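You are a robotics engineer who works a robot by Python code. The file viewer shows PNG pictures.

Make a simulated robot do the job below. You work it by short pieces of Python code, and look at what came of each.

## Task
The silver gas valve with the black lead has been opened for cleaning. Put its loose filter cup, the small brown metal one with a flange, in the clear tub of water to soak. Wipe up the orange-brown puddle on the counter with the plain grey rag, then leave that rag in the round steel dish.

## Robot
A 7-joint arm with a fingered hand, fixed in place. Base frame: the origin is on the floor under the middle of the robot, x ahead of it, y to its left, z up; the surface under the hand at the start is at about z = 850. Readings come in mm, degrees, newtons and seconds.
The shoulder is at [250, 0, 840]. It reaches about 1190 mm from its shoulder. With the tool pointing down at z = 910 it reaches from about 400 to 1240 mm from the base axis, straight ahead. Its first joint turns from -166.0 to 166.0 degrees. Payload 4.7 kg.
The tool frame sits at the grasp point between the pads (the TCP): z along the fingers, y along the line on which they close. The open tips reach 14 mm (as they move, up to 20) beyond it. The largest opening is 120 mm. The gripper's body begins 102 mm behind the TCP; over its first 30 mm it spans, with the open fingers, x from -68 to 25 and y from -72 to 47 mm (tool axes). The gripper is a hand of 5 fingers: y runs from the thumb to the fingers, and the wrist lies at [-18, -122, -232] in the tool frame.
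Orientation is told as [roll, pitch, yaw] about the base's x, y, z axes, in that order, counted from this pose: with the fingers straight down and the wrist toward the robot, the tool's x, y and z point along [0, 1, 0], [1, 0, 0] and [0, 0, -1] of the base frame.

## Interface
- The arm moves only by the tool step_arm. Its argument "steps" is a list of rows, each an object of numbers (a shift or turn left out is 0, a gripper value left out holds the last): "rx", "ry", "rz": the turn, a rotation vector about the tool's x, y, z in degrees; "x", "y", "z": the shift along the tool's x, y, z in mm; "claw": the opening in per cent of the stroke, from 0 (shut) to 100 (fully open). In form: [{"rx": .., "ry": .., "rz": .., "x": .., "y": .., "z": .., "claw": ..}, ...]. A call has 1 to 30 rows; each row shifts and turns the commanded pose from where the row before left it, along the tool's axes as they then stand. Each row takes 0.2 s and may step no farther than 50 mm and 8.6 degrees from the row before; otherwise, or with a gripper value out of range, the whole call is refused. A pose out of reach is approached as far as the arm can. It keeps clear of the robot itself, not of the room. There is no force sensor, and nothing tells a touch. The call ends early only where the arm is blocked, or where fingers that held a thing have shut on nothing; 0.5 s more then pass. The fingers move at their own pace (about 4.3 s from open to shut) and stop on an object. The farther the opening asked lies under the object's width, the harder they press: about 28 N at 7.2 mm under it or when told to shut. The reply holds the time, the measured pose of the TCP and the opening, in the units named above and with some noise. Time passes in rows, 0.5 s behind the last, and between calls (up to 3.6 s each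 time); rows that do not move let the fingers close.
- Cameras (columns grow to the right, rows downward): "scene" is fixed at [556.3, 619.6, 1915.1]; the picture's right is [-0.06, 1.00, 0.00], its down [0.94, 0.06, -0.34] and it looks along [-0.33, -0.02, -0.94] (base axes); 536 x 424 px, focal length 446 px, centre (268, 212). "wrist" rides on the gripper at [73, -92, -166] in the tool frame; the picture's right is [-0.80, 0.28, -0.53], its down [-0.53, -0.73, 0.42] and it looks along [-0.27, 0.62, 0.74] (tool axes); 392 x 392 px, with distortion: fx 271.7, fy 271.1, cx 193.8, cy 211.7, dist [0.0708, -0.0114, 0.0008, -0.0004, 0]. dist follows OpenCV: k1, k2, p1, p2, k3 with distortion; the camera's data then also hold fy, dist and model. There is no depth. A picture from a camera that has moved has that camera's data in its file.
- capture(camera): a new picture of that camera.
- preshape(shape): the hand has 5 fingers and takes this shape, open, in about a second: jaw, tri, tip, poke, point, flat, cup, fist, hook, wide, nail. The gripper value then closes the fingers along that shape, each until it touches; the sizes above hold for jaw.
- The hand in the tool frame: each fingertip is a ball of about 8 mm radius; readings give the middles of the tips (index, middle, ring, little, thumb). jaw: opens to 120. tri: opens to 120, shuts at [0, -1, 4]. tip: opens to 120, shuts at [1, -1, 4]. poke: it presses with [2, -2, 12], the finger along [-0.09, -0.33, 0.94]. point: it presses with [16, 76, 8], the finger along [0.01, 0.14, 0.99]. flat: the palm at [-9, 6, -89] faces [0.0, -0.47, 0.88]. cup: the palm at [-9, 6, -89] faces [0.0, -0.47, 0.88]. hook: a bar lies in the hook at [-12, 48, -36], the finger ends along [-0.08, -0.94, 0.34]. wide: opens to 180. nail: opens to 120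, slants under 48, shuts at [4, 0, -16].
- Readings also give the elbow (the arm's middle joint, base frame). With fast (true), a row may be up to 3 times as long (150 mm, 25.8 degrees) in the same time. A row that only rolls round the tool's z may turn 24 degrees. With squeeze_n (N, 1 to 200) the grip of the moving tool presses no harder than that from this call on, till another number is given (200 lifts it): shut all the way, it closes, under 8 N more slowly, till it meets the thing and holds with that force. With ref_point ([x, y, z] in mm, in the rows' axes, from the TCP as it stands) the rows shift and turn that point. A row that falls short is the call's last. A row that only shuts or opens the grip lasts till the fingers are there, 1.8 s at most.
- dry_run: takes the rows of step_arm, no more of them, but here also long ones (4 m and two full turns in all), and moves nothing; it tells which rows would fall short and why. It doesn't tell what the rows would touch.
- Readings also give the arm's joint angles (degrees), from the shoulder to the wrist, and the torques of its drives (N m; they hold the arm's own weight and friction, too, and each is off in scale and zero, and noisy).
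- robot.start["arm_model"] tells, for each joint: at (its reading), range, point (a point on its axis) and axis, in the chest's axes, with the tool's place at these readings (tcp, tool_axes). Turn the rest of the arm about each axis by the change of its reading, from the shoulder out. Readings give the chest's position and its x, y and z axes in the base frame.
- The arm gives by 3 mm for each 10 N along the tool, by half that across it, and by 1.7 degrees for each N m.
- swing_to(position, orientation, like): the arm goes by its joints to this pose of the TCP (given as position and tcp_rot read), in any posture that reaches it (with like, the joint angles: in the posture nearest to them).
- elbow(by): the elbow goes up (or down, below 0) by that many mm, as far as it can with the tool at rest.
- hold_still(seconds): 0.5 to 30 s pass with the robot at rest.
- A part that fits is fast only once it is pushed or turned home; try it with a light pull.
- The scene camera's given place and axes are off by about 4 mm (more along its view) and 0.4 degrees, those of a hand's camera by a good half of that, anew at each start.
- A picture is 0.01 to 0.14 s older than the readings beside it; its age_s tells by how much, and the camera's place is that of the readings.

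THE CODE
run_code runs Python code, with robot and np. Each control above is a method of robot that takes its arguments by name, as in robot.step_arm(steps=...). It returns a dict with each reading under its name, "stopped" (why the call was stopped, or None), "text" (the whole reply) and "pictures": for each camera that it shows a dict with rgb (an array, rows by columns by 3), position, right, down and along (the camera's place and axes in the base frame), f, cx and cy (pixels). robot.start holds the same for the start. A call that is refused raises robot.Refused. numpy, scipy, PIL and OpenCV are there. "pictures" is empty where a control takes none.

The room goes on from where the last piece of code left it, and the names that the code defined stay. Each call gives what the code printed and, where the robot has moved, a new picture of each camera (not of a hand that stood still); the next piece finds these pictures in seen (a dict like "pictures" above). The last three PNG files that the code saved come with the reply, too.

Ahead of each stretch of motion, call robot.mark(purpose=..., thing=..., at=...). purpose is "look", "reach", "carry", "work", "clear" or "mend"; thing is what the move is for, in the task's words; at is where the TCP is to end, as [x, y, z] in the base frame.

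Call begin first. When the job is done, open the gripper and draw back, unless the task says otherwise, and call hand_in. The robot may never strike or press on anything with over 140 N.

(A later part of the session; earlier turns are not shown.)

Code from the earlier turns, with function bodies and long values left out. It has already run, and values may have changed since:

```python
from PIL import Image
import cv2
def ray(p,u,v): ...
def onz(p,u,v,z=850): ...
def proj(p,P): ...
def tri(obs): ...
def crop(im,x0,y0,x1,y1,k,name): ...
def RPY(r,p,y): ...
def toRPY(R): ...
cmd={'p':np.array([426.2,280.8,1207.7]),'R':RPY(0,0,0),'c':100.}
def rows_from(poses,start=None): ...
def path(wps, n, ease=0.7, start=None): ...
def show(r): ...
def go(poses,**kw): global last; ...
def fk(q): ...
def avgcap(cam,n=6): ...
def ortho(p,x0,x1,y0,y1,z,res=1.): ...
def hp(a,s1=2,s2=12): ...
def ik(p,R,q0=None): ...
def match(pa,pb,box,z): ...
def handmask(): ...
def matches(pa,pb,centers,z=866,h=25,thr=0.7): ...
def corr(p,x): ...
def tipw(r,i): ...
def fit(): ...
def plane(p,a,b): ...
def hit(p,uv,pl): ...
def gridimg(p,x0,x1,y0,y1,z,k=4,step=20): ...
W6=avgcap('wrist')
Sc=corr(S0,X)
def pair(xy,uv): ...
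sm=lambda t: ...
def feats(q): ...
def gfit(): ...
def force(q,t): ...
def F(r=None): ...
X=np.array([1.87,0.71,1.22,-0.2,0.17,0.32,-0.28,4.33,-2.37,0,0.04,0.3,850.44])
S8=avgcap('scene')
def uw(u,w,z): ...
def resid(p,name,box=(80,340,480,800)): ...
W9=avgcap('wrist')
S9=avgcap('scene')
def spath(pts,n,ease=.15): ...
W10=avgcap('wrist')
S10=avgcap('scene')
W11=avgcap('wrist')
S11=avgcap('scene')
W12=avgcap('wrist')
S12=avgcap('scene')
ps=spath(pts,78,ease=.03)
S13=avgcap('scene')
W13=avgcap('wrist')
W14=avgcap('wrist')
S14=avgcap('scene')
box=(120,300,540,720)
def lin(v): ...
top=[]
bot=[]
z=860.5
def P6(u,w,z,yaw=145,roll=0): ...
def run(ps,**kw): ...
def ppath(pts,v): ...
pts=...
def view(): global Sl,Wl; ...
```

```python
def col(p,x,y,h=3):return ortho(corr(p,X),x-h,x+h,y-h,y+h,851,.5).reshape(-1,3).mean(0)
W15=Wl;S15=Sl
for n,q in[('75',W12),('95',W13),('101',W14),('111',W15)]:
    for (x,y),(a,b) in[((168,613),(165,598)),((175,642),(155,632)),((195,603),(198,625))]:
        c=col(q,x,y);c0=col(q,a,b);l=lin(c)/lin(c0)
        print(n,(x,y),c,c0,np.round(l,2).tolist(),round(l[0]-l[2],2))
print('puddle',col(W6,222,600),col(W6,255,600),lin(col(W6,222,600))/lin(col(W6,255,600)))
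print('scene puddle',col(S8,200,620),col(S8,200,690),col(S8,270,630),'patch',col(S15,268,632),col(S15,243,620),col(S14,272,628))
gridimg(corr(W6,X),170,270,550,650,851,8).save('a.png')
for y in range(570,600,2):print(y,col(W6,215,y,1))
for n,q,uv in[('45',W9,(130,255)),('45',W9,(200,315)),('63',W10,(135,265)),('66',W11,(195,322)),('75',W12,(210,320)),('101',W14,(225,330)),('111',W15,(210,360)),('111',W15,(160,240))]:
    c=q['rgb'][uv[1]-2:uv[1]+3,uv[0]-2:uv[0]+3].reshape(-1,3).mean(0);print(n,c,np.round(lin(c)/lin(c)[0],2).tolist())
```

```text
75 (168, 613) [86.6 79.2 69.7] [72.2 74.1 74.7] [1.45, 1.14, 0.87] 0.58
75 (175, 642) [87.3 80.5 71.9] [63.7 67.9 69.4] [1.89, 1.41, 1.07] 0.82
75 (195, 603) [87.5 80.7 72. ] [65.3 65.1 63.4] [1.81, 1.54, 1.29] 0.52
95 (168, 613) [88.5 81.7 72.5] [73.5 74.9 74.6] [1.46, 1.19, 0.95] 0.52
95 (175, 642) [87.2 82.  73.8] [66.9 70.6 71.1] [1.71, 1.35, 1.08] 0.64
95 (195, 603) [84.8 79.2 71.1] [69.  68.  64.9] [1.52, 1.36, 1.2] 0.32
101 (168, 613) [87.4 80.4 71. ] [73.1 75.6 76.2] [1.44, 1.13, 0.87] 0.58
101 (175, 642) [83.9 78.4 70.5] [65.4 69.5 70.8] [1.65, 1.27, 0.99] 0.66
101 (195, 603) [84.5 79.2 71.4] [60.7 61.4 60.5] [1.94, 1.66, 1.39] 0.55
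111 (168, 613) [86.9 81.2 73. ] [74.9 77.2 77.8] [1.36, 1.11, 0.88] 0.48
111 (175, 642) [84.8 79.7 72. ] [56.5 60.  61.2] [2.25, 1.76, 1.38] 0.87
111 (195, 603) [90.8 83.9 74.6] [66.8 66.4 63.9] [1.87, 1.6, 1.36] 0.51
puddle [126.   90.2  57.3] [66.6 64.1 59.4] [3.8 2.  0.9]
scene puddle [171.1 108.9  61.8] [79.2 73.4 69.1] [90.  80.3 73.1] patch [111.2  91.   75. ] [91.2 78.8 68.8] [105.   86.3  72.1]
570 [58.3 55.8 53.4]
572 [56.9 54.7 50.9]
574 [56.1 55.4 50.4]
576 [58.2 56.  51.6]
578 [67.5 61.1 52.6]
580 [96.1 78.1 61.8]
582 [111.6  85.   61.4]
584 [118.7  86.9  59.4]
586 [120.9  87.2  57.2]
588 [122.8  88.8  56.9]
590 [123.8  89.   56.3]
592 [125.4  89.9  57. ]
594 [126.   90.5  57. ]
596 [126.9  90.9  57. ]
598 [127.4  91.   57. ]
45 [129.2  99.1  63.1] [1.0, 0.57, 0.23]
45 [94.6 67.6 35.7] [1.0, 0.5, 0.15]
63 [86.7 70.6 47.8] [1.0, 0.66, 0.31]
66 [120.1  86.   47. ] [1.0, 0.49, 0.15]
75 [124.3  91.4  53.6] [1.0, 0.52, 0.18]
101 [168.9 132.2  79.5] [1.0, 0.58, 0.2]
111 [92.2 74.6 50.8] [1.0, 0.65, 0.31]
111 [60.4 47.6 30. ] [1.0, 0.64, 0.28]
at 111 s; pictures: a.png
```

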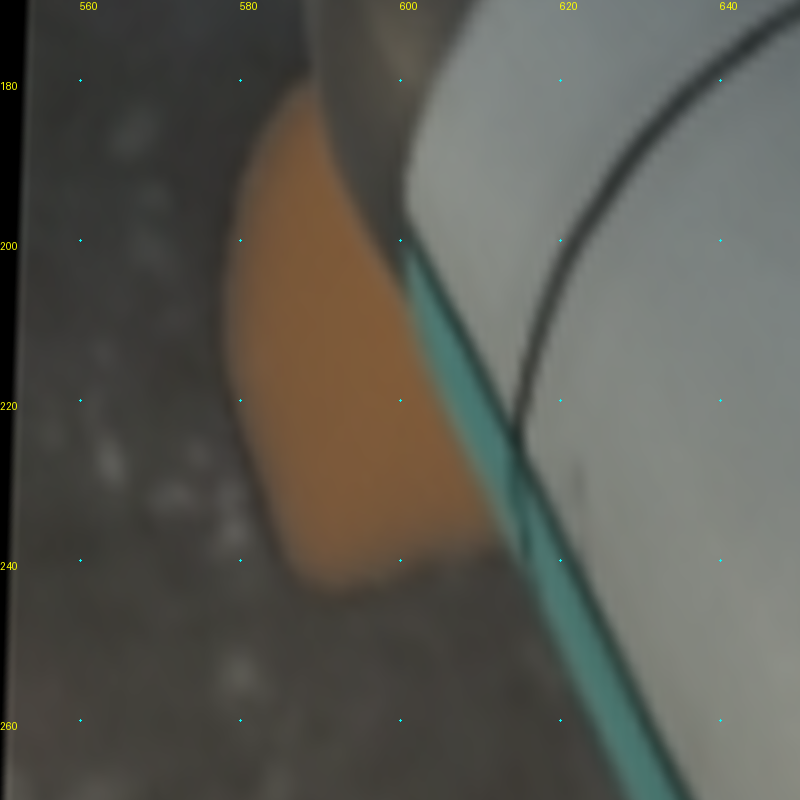

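```python
robot.mark(purpose='work',thing='orange-brown puddle',at=[185,645,935])
go([(cmd['p']+[0,0,9.5],cmd['R'],None)],squeeze_n=10)
last=robot.hold_still(seconds=3)
W16=avgcap('wrist');S16=avgcap('scene')
go(path([((146,666,895),(0,-1,143),None),((185,648,938),(0,-1,125),None)],6));F()
W17=avgcap('wrist');S17=avgcap('scene')
def enh(q,box=(110,320,530,730)):return np.clip((np.array(gridimg(corr(q,X),*box,851,4)).astype(int)-30)*2,0,255).astype(np.uint8)
Image.fromarray(np.hstack([enh(W16),enh(S16)])).save('a.png');Image.fromarray(np.hstack([enh(W17),enh(S17)])).save('b.png')
```

```text
{'stopped': None, 'time': 111.5, 'position': [138.7, 665.5, 867.5], 'tcp_rot': [0.1, -0.9, 145.1], 'grip_width': 0.1, 'fingertips': [[6.7, 3.2, 5.4], [-14.3, 1.0, 4.9], [-32.2, 0.9, -0.4], [-51.0, 3.9, -13.7], [-1.8, -8.6, 3.7]], 'joint angles': [-89.6, 10.5, 20.9, 86.9, 43.7, 47.2, -81.8], 'joint torques': [-0.62, -27.75, -24.92, -14.11, 1.22, -0.21, 0.08], 'elbow': [250.4, 205.3, 1264.8]}
cmd [141.4 666.  870. ] [  0.  -1. 145.] err [-2.7 -0.5 -2.5]
{'stopped': None, 'time': 116.2, 'position': [183.3, 647.4, 936.0], 'tcp_rot': [0.0, -1.1, 125.1], 'grip_width': 0.1, 'fingertips': [[9.5, 2.4, 5.5], [-13.0, 2.0, 5.3], [-32.2, 0.9, -0.4], [-51.0, 3.9, -13.7], [-0.6, -9.7, 4.4]], 'joint angles': [-87.8, 3.0, 18.0, 92.0, 35.0, 40.6, -58.8], 'joint torques': [-1.38, -23.77, -23.55, -14.71, 0.89, -0.8, 0.14], 'elbow': [255.0, 139.1, 1294.4]}
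cmd [185. 648. 938.] [  0.  -1. 125.] err [-1.7 -0.6 -2. ]
force ([-0.52, -0.36, -0.2, 0.26, 0.05, -0.11, 0.05], 'Fz', -0.3)
at 116 s; pictures: scene, wrist, a.png, b.png
```

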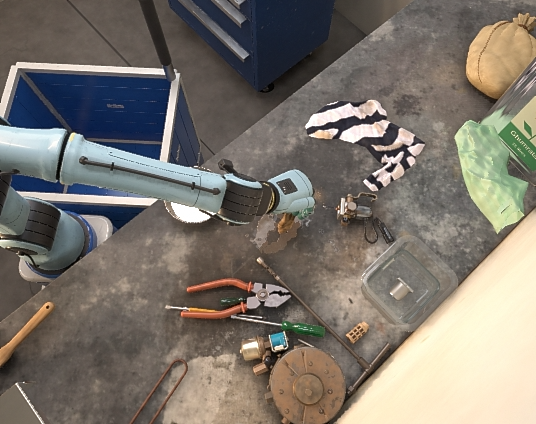

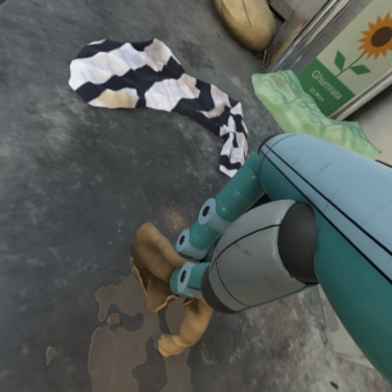

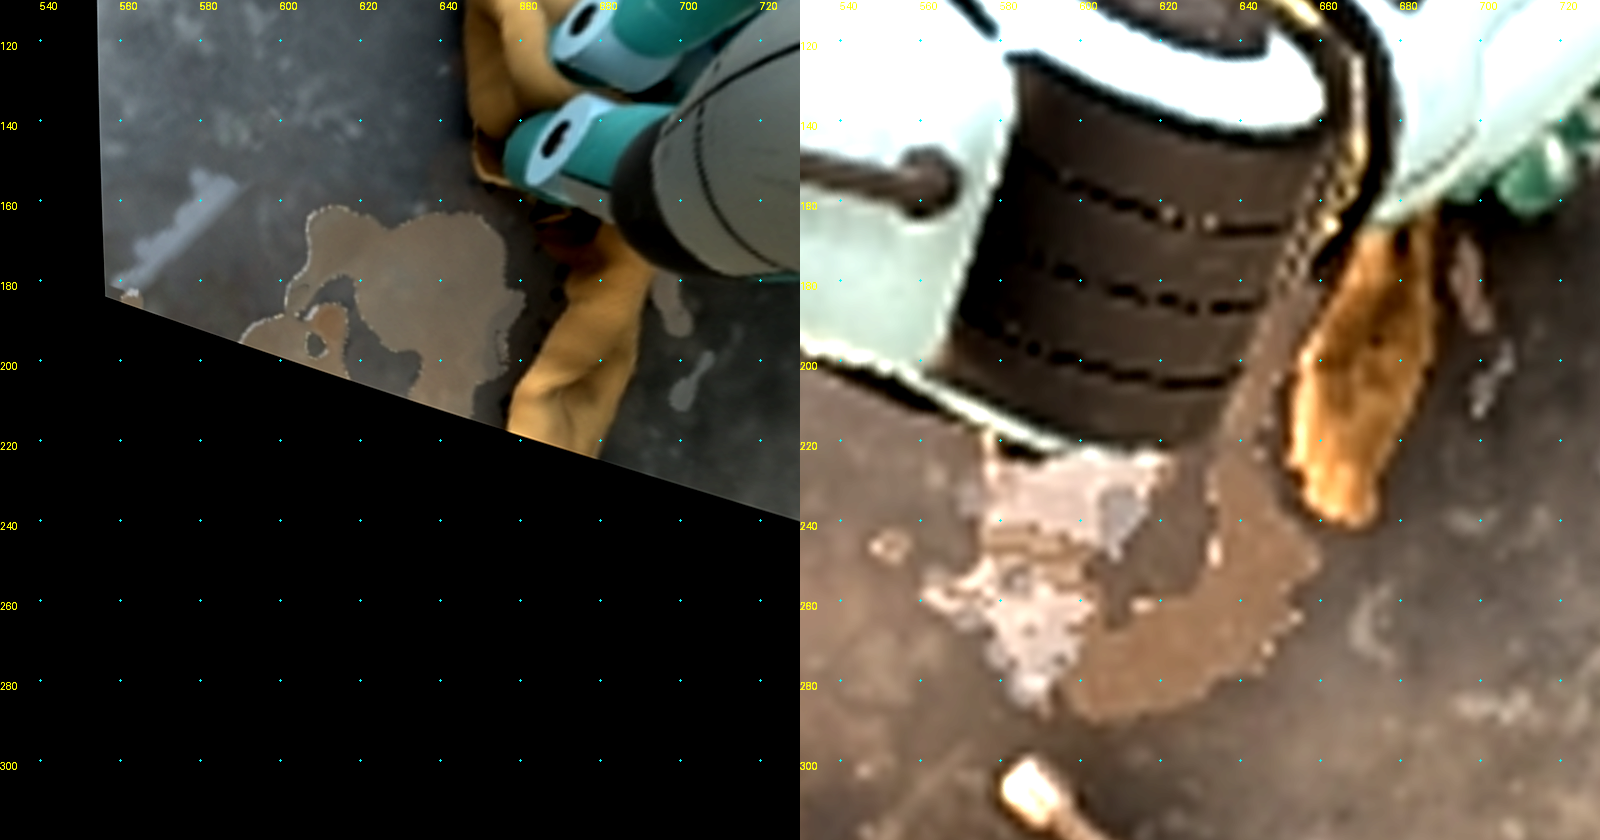

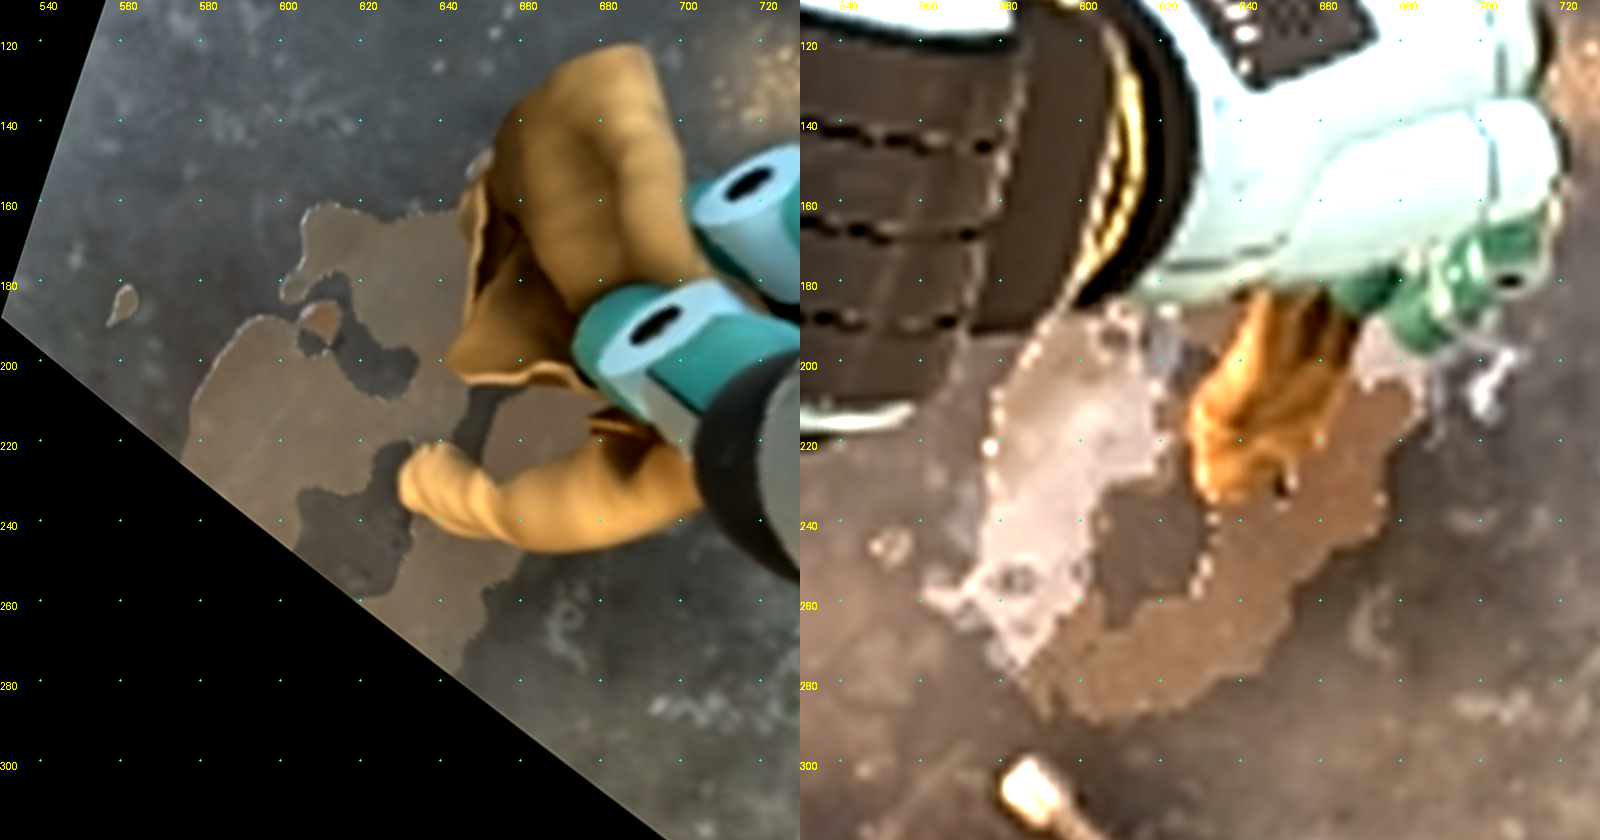

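```python
last=robot.hold_still(seconds=20)
W18=avgcap('wrist');S18=avgcap('scene')
Image.fromarray(np.hstack([enh(W18),enh(S18)])).save('a.png')
Image.fromarray(np.hstack([W17['rgb'][200:392,30:240],W18['rgb'][200:392,30:240]])).resize((420*4,192*4),Image.LANCZOS).save('b.png')
for n,q,xy in[('45',S9,(325,628)),('63',S10,(207,630)),('66',S11,(215,675)),('75',S12,(240,675)),('101',S14,(262,675)),('111',S15,(210,668)),('116',S17,(205,645)),('136',S18,(205,645))]:
    c=col(q,*xy);print(n,c,np.round(lin(c)/lin(c)[0],2).tolist())
```

```text
45 [91.5 70.  49.9] [1.0, 0.58, 0.3]
63 [102.8  76.5  51.3] [1.0, 0.54, 0.25]
66 [109.9  78.1  45.9] [1.0, 0.49, 0.18]
75 [129.6  82.8  42.8] [1.0, 0.39, 0.11]
101 [87.7 65.8 42.6] [1.0, 0.56, 0.24]
111 [106.9  79.4  52.3] [1.0, 0.54, 0.24]
116 [129.2  91.9  54.6] [1.0, 0.48, 0.17]
136 [140.9 100.5  61.3] [1.0, 0.48, 0.18]
at 139 s; pictures: scene, wrist, a.png, b.png
```

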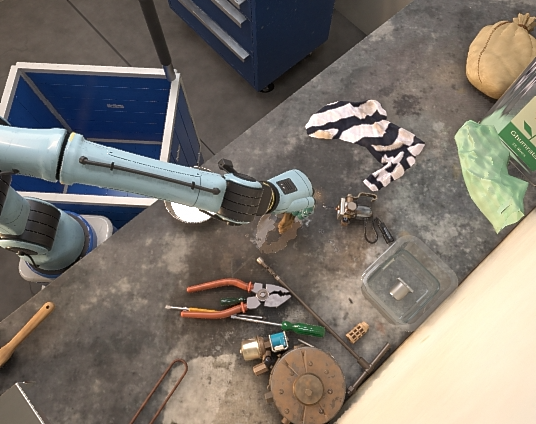

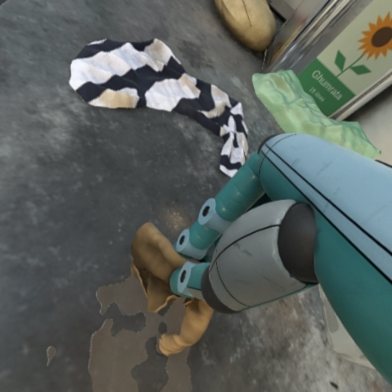

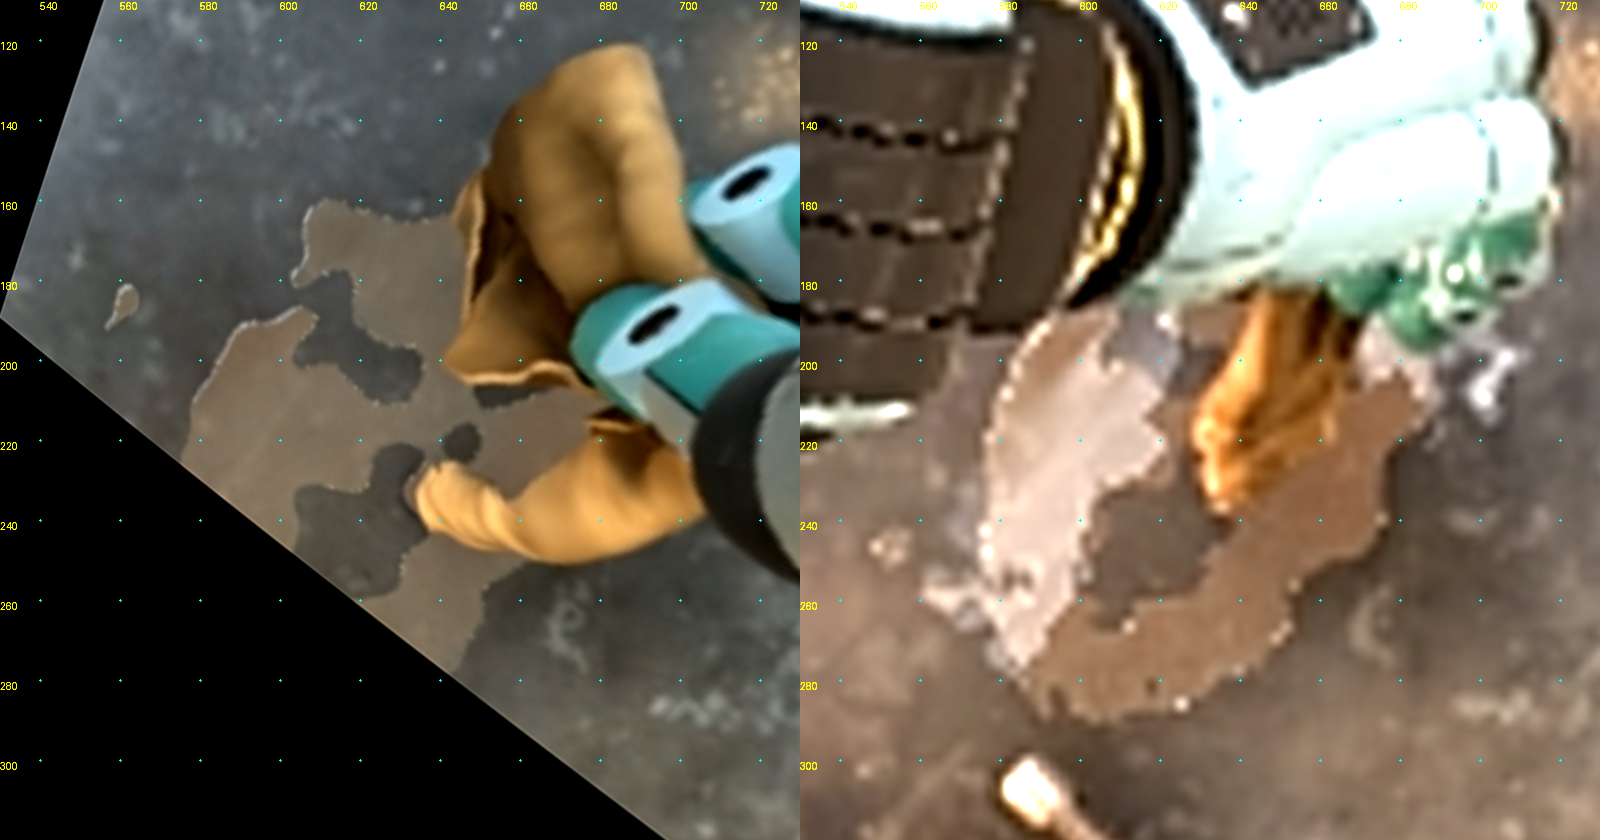

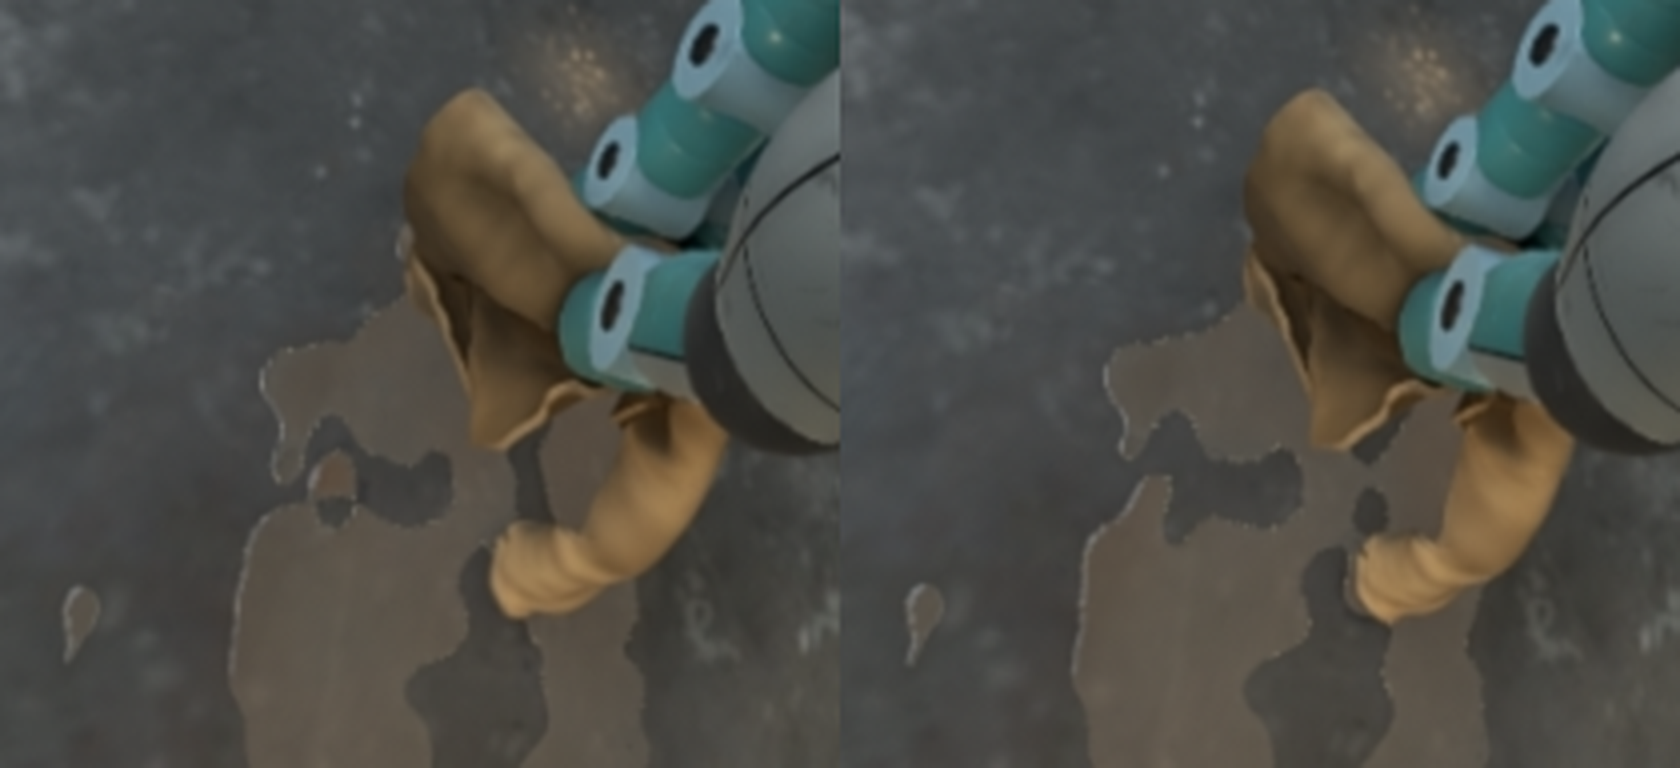

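```python
robot.mark(purpose='work',thing='orange-brown puddle',at=[236,628,870])
go(path([((195,618,902),(0,-1,125),None),((214,618,882),(0,-1,125),None),((236,628,870),(0,-1,125),None)],10,ease=.5));F()
Wa=avgcap('wrist');Sa=avgcap('scene')
last=robot.hold_still(seconds=12)
Wb=avgcap('wrist');Sb=avgcap('scene')
Image.fromarray(np.hstack([enh(Wa),enh(Wb)])).save('a.png');Image.fromarray(np.hstack([enh(Sa),enh(Sb)])).save('b.png')
```

```text
{'stopped': None, 'time': 141.4, 'position': [235.0, 627.5, 868.2], 'tcp_rot': [0.1, -1.0, 124.9], 'grip_width': 0.1, 'fingertips': [[9.5, 2.4, 5.5], [-13.0, 2.0, 5.3], [-32.2, 0.9, -0.4], [-51.0, 3.9, -13.7], [-0.6, -9.7, 4.4]], 'joint angles': [-82.2, 1.3, 24.0, 96.0, 43.6, 37.4, -73.2], 'joint torques': [-0.12, -21.66, -22.99, -14.17, 0.73, -0.49, 0.05], 'elbow': [268.0, 148.1, 1287.2]}
cmd [236. 628. 870.] [  0.  -1. 125.] err [-1.  -0.5 -1.8]
force ([0.74, 1.31, 0.52, -0.0, -0.14, -0.13, -0.04], 'Fz', 0.9)
at 153 s; pictures: scene, wrist, a.png, b.png
```

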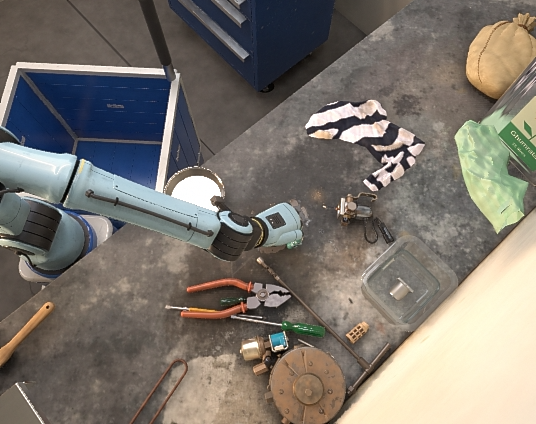

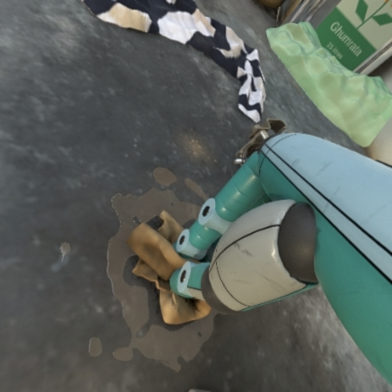

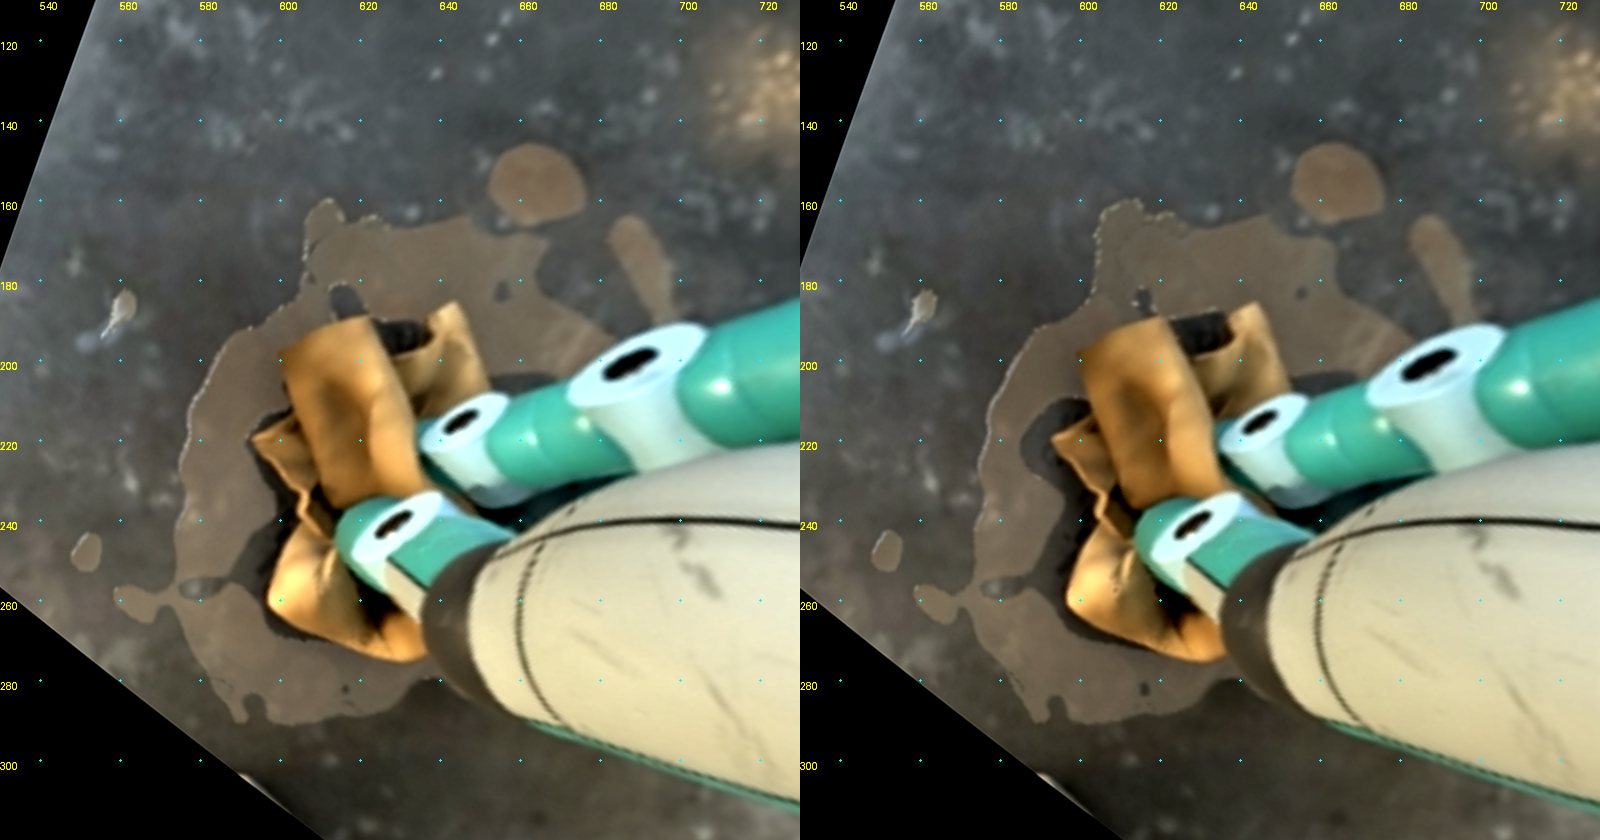

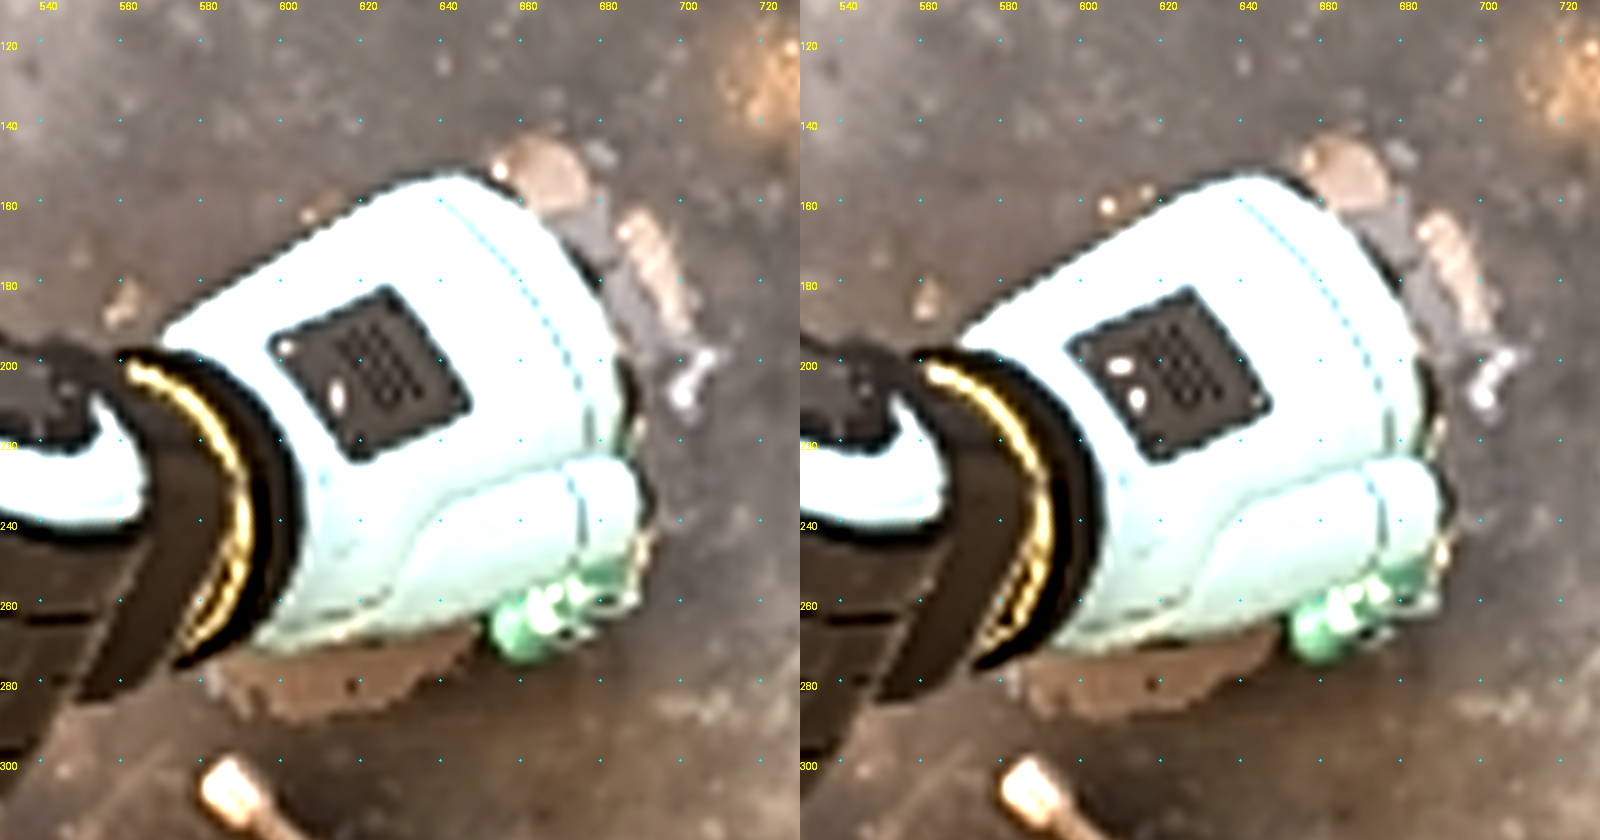

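```python
z=869.5
pts=[(218,602,z,0,-1,125),(195,600,z,0,-1,125),(178,618,z,0,-1,125),(175,645,z,0,-1,122),(160,665,z,0,-1,120)]
robot.mark(purpose='work',thing='orange-brown puddle',at=list(pts[-1][:3]))
run(spath(pts,50,ease=.03),squeeze_n=3)
Wa=avgcap('wrist');Sa=avgcap('scene')
Image.fromarray(np.hstack([enh(Wa),enh(Sa)])).save('a.png')
```

```text
len 131.63851418365948
{'stopped': None, 'time': 159.9, 'position': [176.6, 618.8, 867.7], 'tcp_rot': [0.0, -1.0, 124.9], 'grip_width': 0.1, 'fingertips': [[8.2, 3.1, 4.8], [-13.1, 1.7, 5.8], [-32.2, 0.9, -0.4], [-51.0, 3.9, -13.7], [-1.0, -10.3, 3.9]], 'joint angles': [-88.5, -0.4, 24.0, 98.1, 41.8, 33.4, -67.0], 'joint torques': [-0.66, -22.46, -23.04, -13.93, 0.92, -0.67, 0.09], 'elbow': [253.9, 134.5, 1287.8]}
cmd [178.1 617.7 869.5] [  0.  -1. 125.] err [-1.5  1.1 -1.8]
force ([0.2, -0.4, 0.17, 0.3, 0.16, -0.17, -0.0], 'Fz', -0.2)
{'stopped': None, 'time': 164.3, 'position': [160.6, 664.9, 867.5], 'tcp_rot': [0.1, -0.9, 119.9], 'grip_width': 0.1, 'fingertips': [[8.2, 3.1, 4.8], [-13.1, 1.7, 5.8], [-32.2, 0.9, -0.4], [-51.0, 3.9, -13.7], [-1.0, -10.3, 3.9]], 'joint angles': [-91.2, 5.2, 21.7, 93.6, 36.1, 30.3, -55.5], 'joint torques': [-1.35, -24.09, -24.48, -14.81, 0.7, -0.87, 0.14], 'elbow': [248.8, 171.7, 1280.6]}
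cmd [160.  665.  869.5] [  0.  -1. 120.] err [ 0.6 -0.1 -2. ]
force ([-0.49, 0.9, -0.32, -0.34, 0.06, -0.11, 0.05], 'Fz', -0.5)
at 164 s; pictures: scene, wrist, a.png
```

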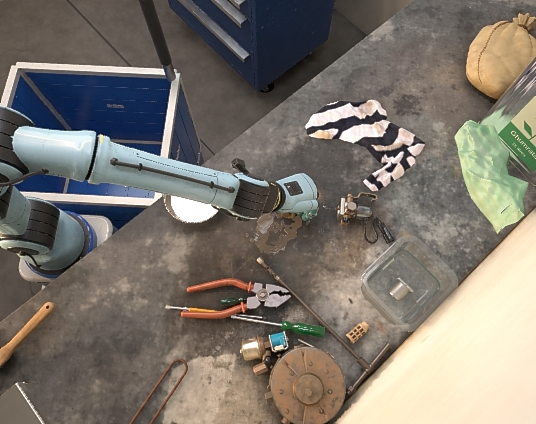

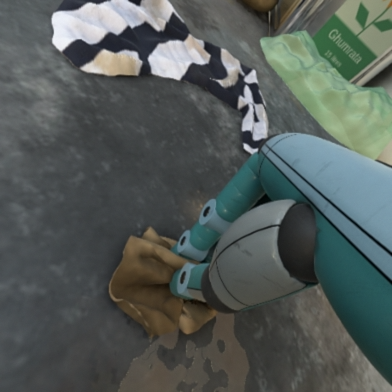

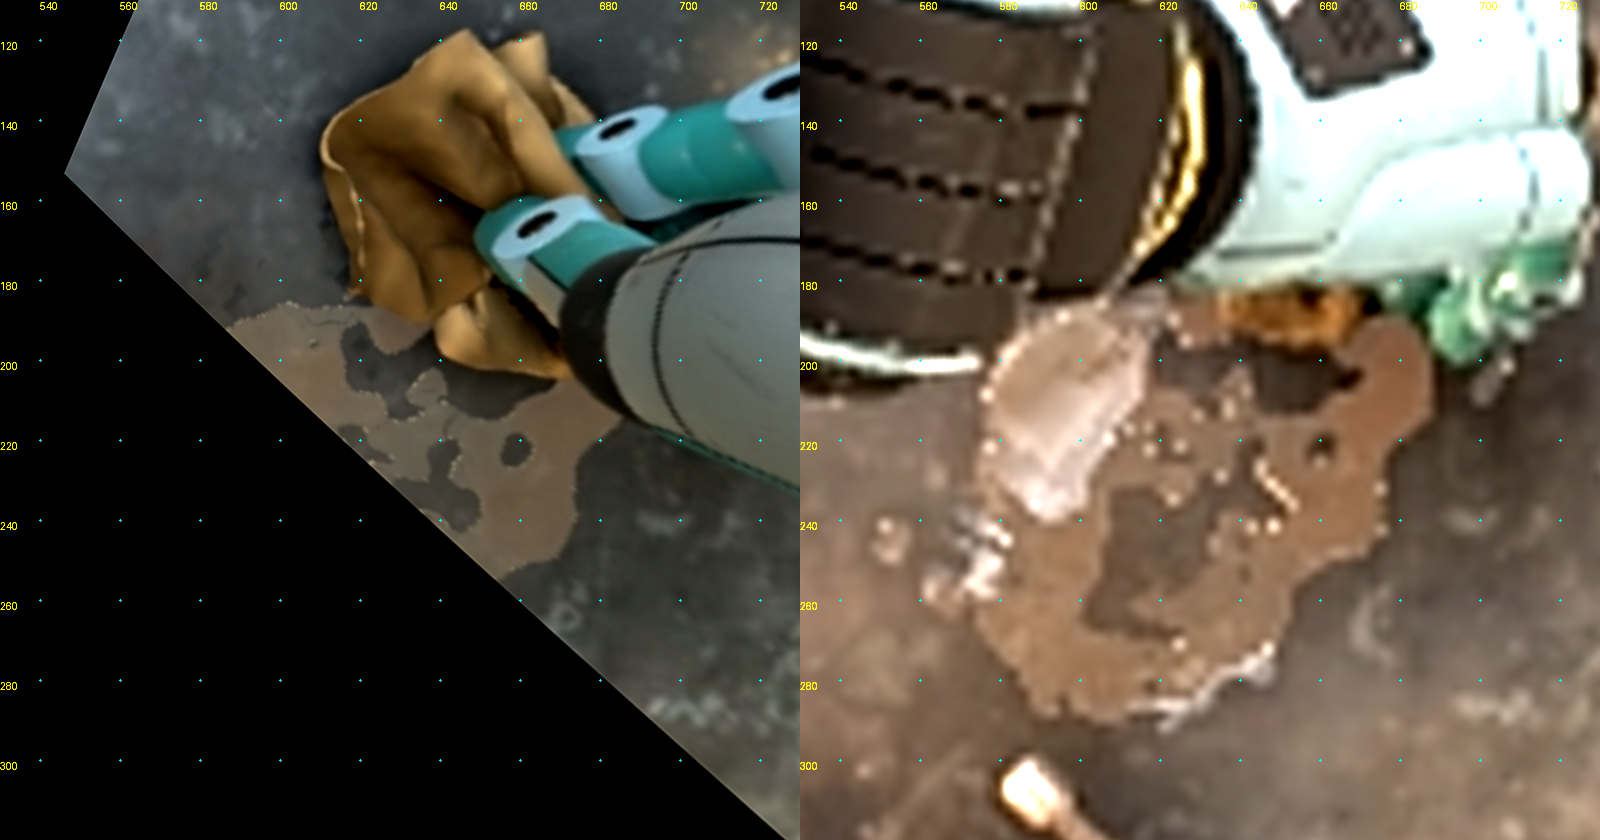

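```python
W19,S19,W20,S20=Wb,Sb,Wa,Sa
box=(130,300,550,720)
def tint(q):
    a=lin(ortho(corr(q,X),*box,851,.4).astype(float));a=cv2.GaussianBlur(a,(0,0),2.5)
    return (a[...,0]-a[...,2])/(a[...,1]+1e-4)
def cm(t,lo=0,hi=1.):return cv2.applyColorMap(np.clip((t-lo)/(hi-lo)*255,0,255).astype(np.uint8),cv2.COLORMAP_TURBO)[...,::-1]
Image.fromarray(np.vstack([np.hstack([cm(tint(q),-.2,1) for q in(W10,W12,W13,W14)]),np.hstack([cm(tint(q),-.2,1) for q in(W15,W18,W19,W20)])])).save('a.png')
Image.fromarray(np.hstack([cm(tint(q),0,1.5) for q in(S10,S15,S18,S20)])).save('b.png')
```

```text
at 164 s; pictures: a.png, b.png
```

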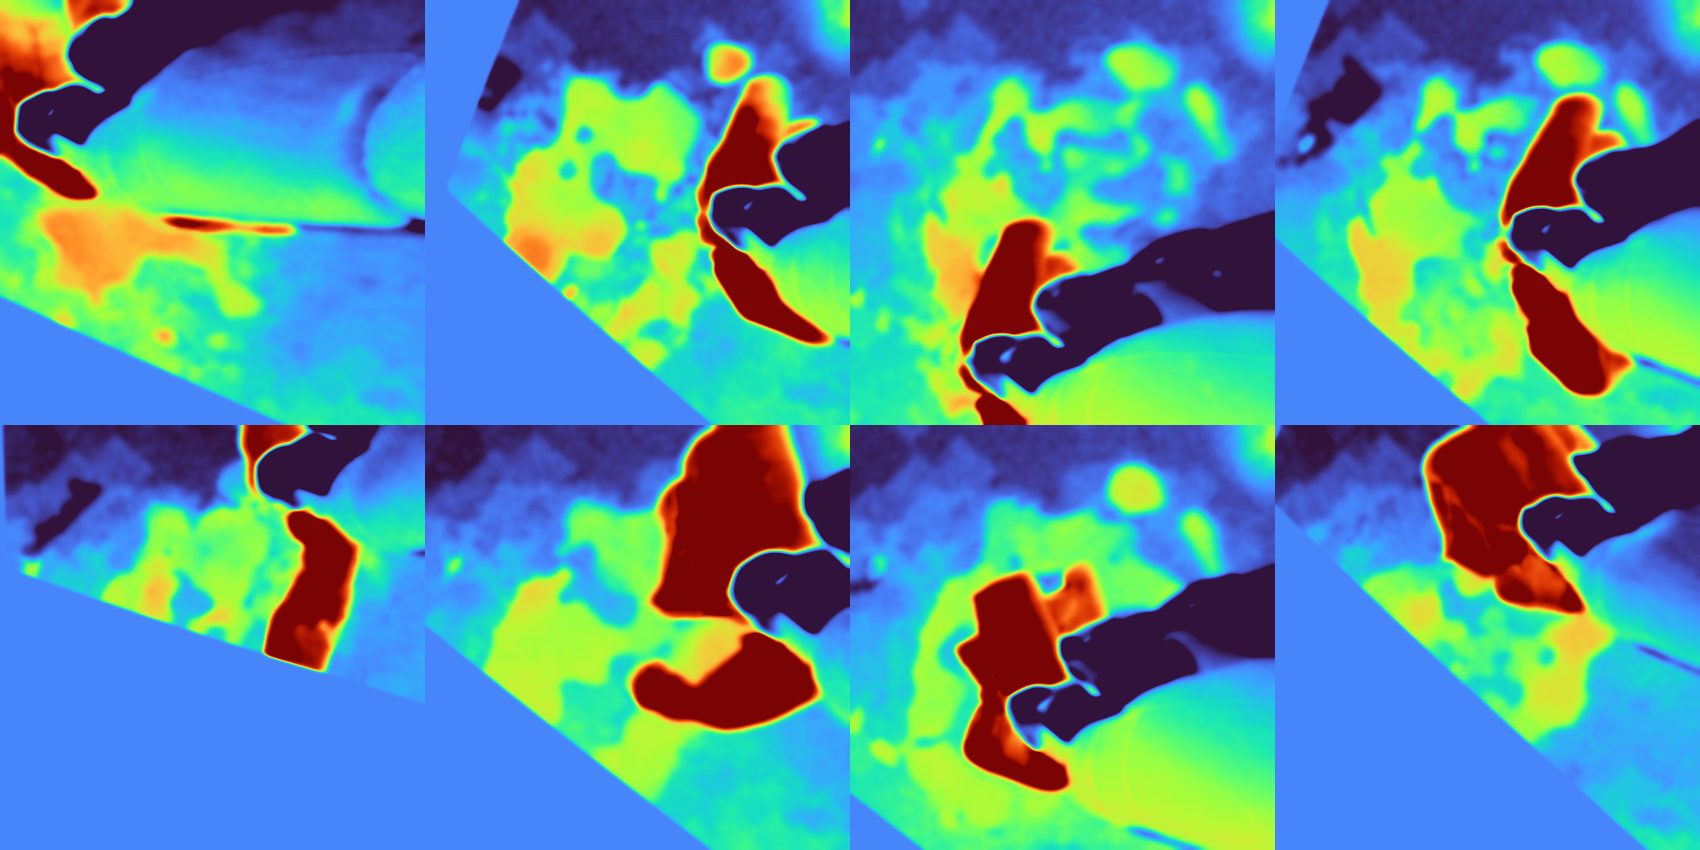

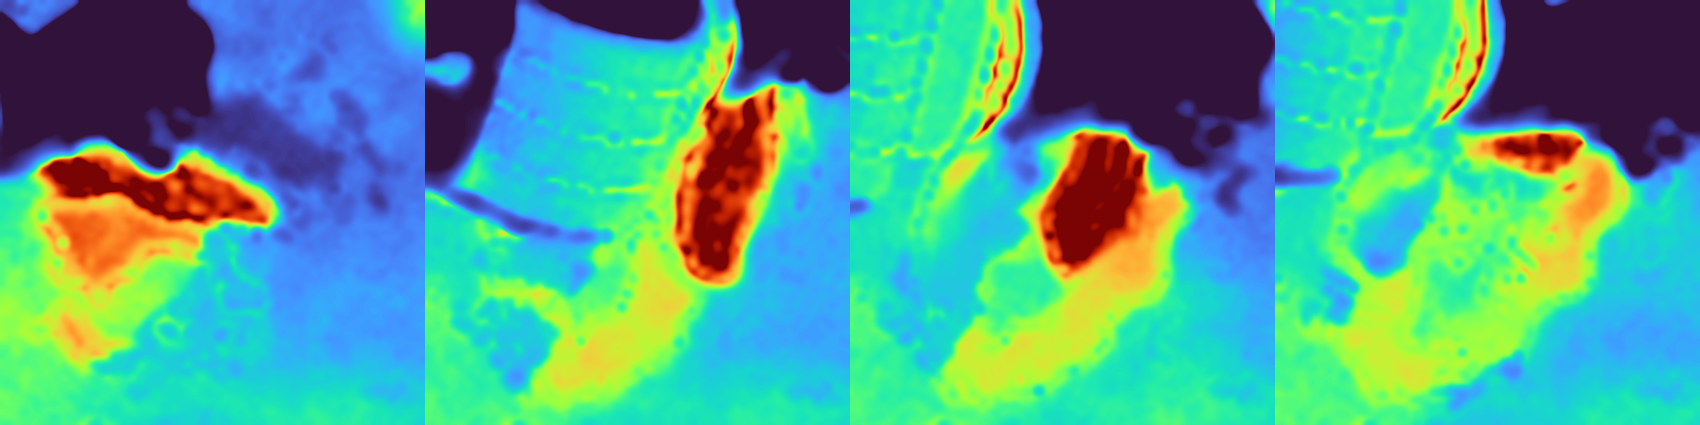

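```python
Image.fromarray(np.hstack([np.array(gridimg(Sc,50,260,310,520,890,4)),np.array(gridimg(corr(W10,X),50,260,310,520,890,4))])).save('a.png')
Image.fromarray(np.hstack([np.array(gridimg(Sc,50,260,310,520,853,4)),np.array(gridimg(corr(W10,X),50,260,310,520,853,4))])).save('b.png')
```

```text
at 164 s; pictures: a.png, b.png
```

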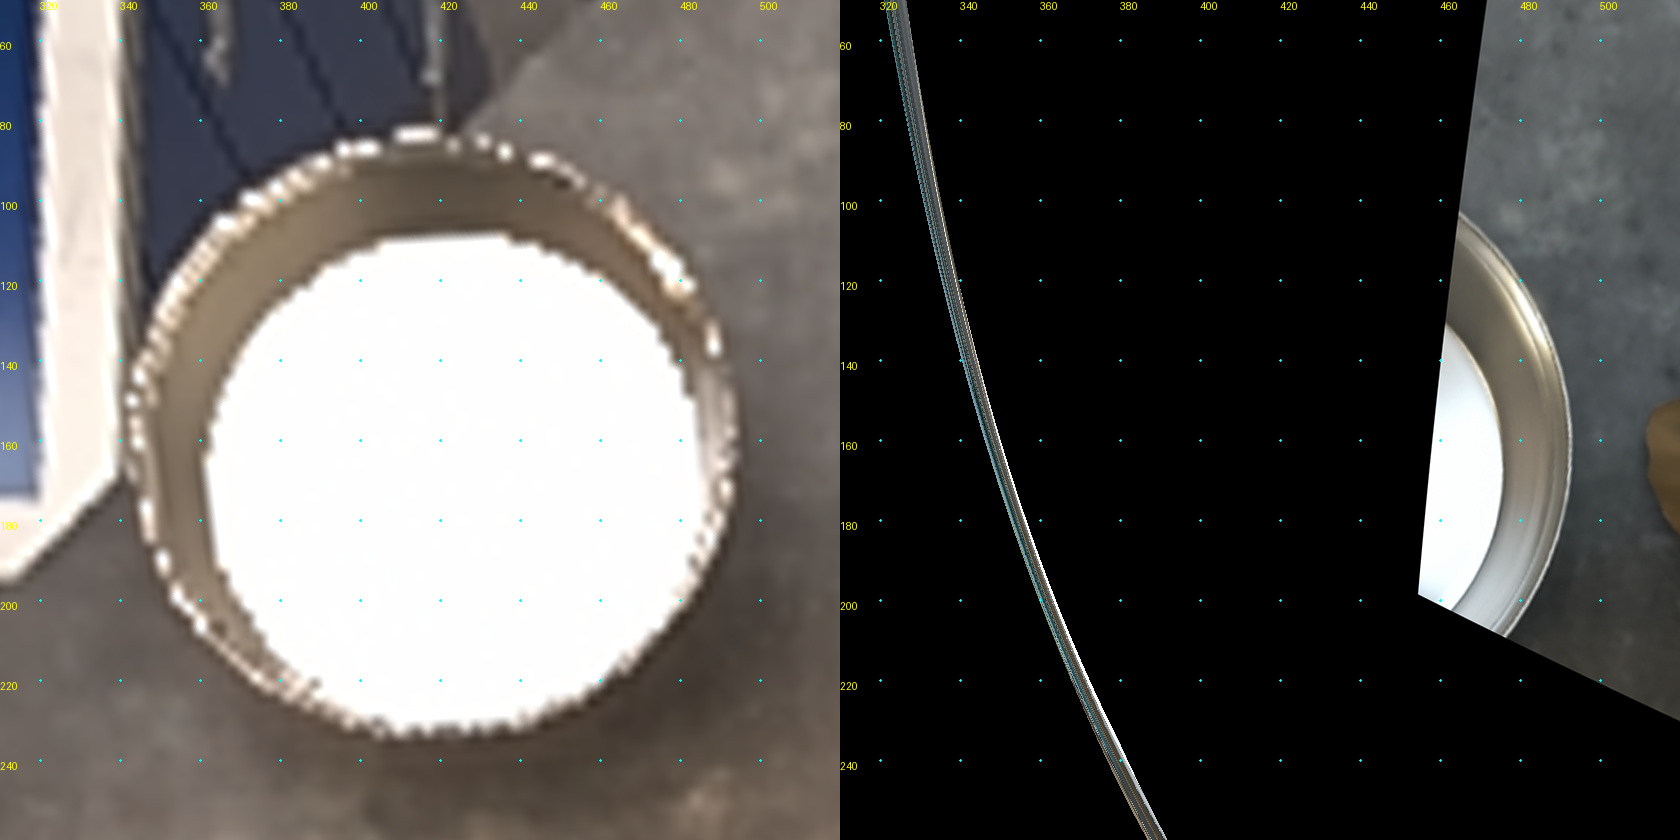

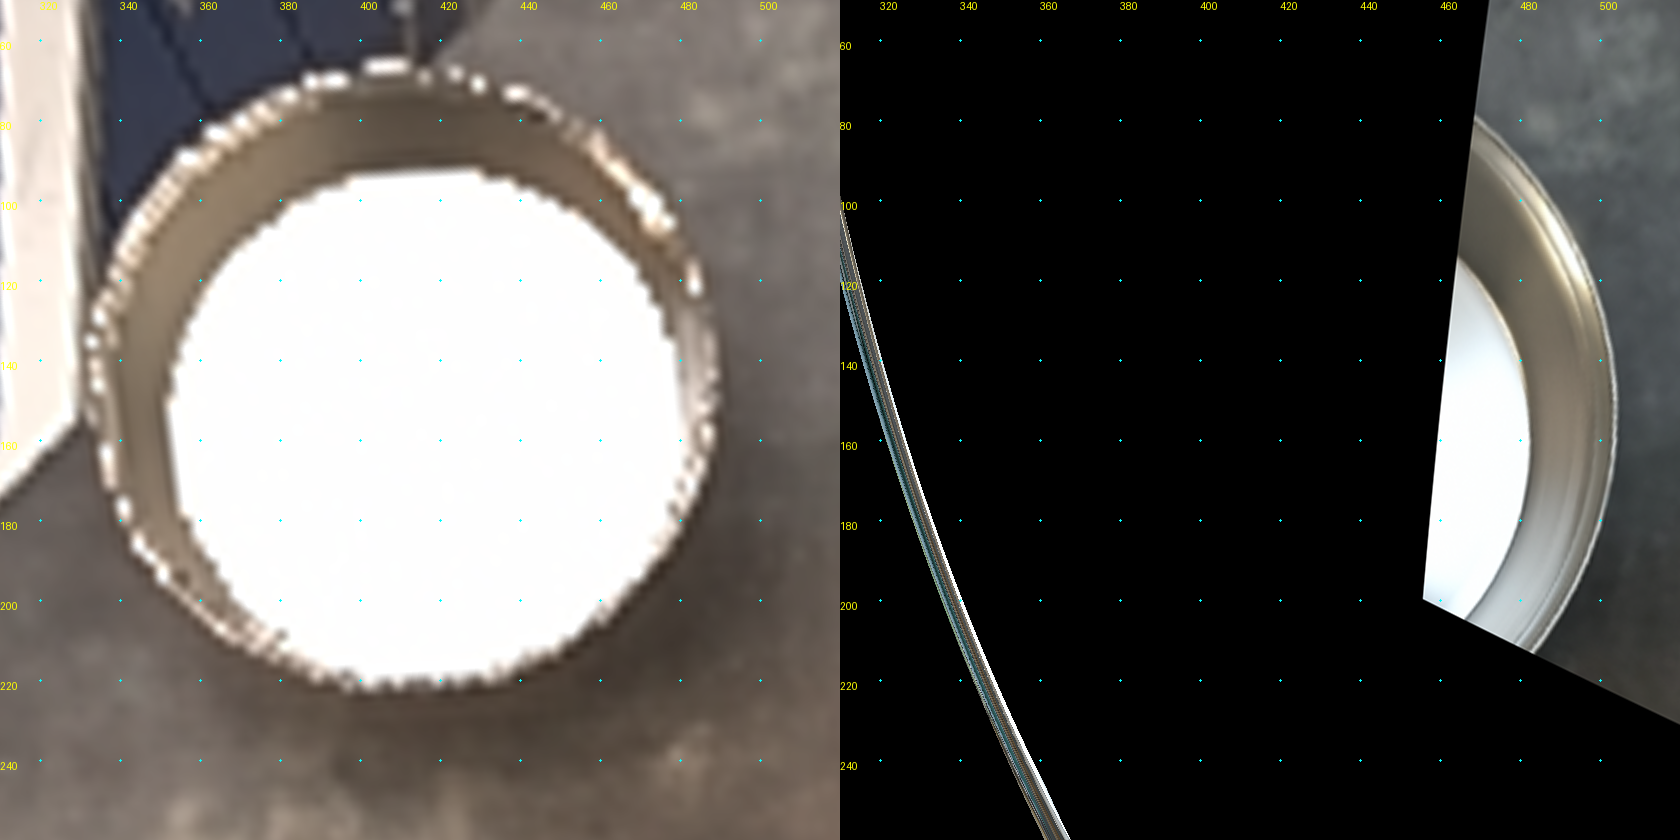

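```python
robot.mark(purpose='carry',thing='grey rag',at=[150,413,872])
ps=path([((162,660,925),(0,-1,120),None),((158,600,985),(0,-1,120),None),((143,470,990),(-3,-1,120),None),((135,404,950),(-5,-1,120),None)],17)
print(robot.dry_run(steps=rows_from(ps))['text'])
go(ps,squeeze_n=12);F()
W21=avgcap('wrist');S21=avgcap('scene')
crop(W21['rgb'],0,100,392,392,3,'a.png');gridimg(corr(S21,X),80,340,500,800,851,4).save('b.png')
```

```text
every row is in reach
fingertips at the last pose, as now bent (base frame): [[126.0, 403.0, 944.0], [145.0, 413.0, 945.0], [161.0, 421.0, 953.0], [175.0, 432.0, 968.0], [142.0, 396.0, 946.0]]
{'stopped': None, 'time': 168.2, 'position': [134.5, 406.5, 949.1], 'tcp_rot': [-4.8, -1.2, 119.8], 'grip_width': 0.1, 'fingertips': [[7.0, 3.5, 4.9], [-14.4, 2.0, 6.2], [-32.2, 0.9, -0.4], [-51.0, 3.9, -13.7], [-2.2, -10.1, 3.3]], 'joint angles': [-100.3, -26.6, 15.1, 124.0, 16.4, 30.9, -32.5], 'joint torques': [-1.44, -5.73, -15.33, -15.16, 0.46, -1.36, 0.14], 'elbow': [273.8, -113.0, 1307.9]}
cmd [135. 404. 950.] [ -5.  -1. 120.] err [-0.5  2.5 -0.9]
force ([-0.58, -0.43, 0.03, 0.11, 0.03, -0.11, 0.01], 'Fz', -0.3)
at 168 s; pictures: scene, wrist, a.png, b.png
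```

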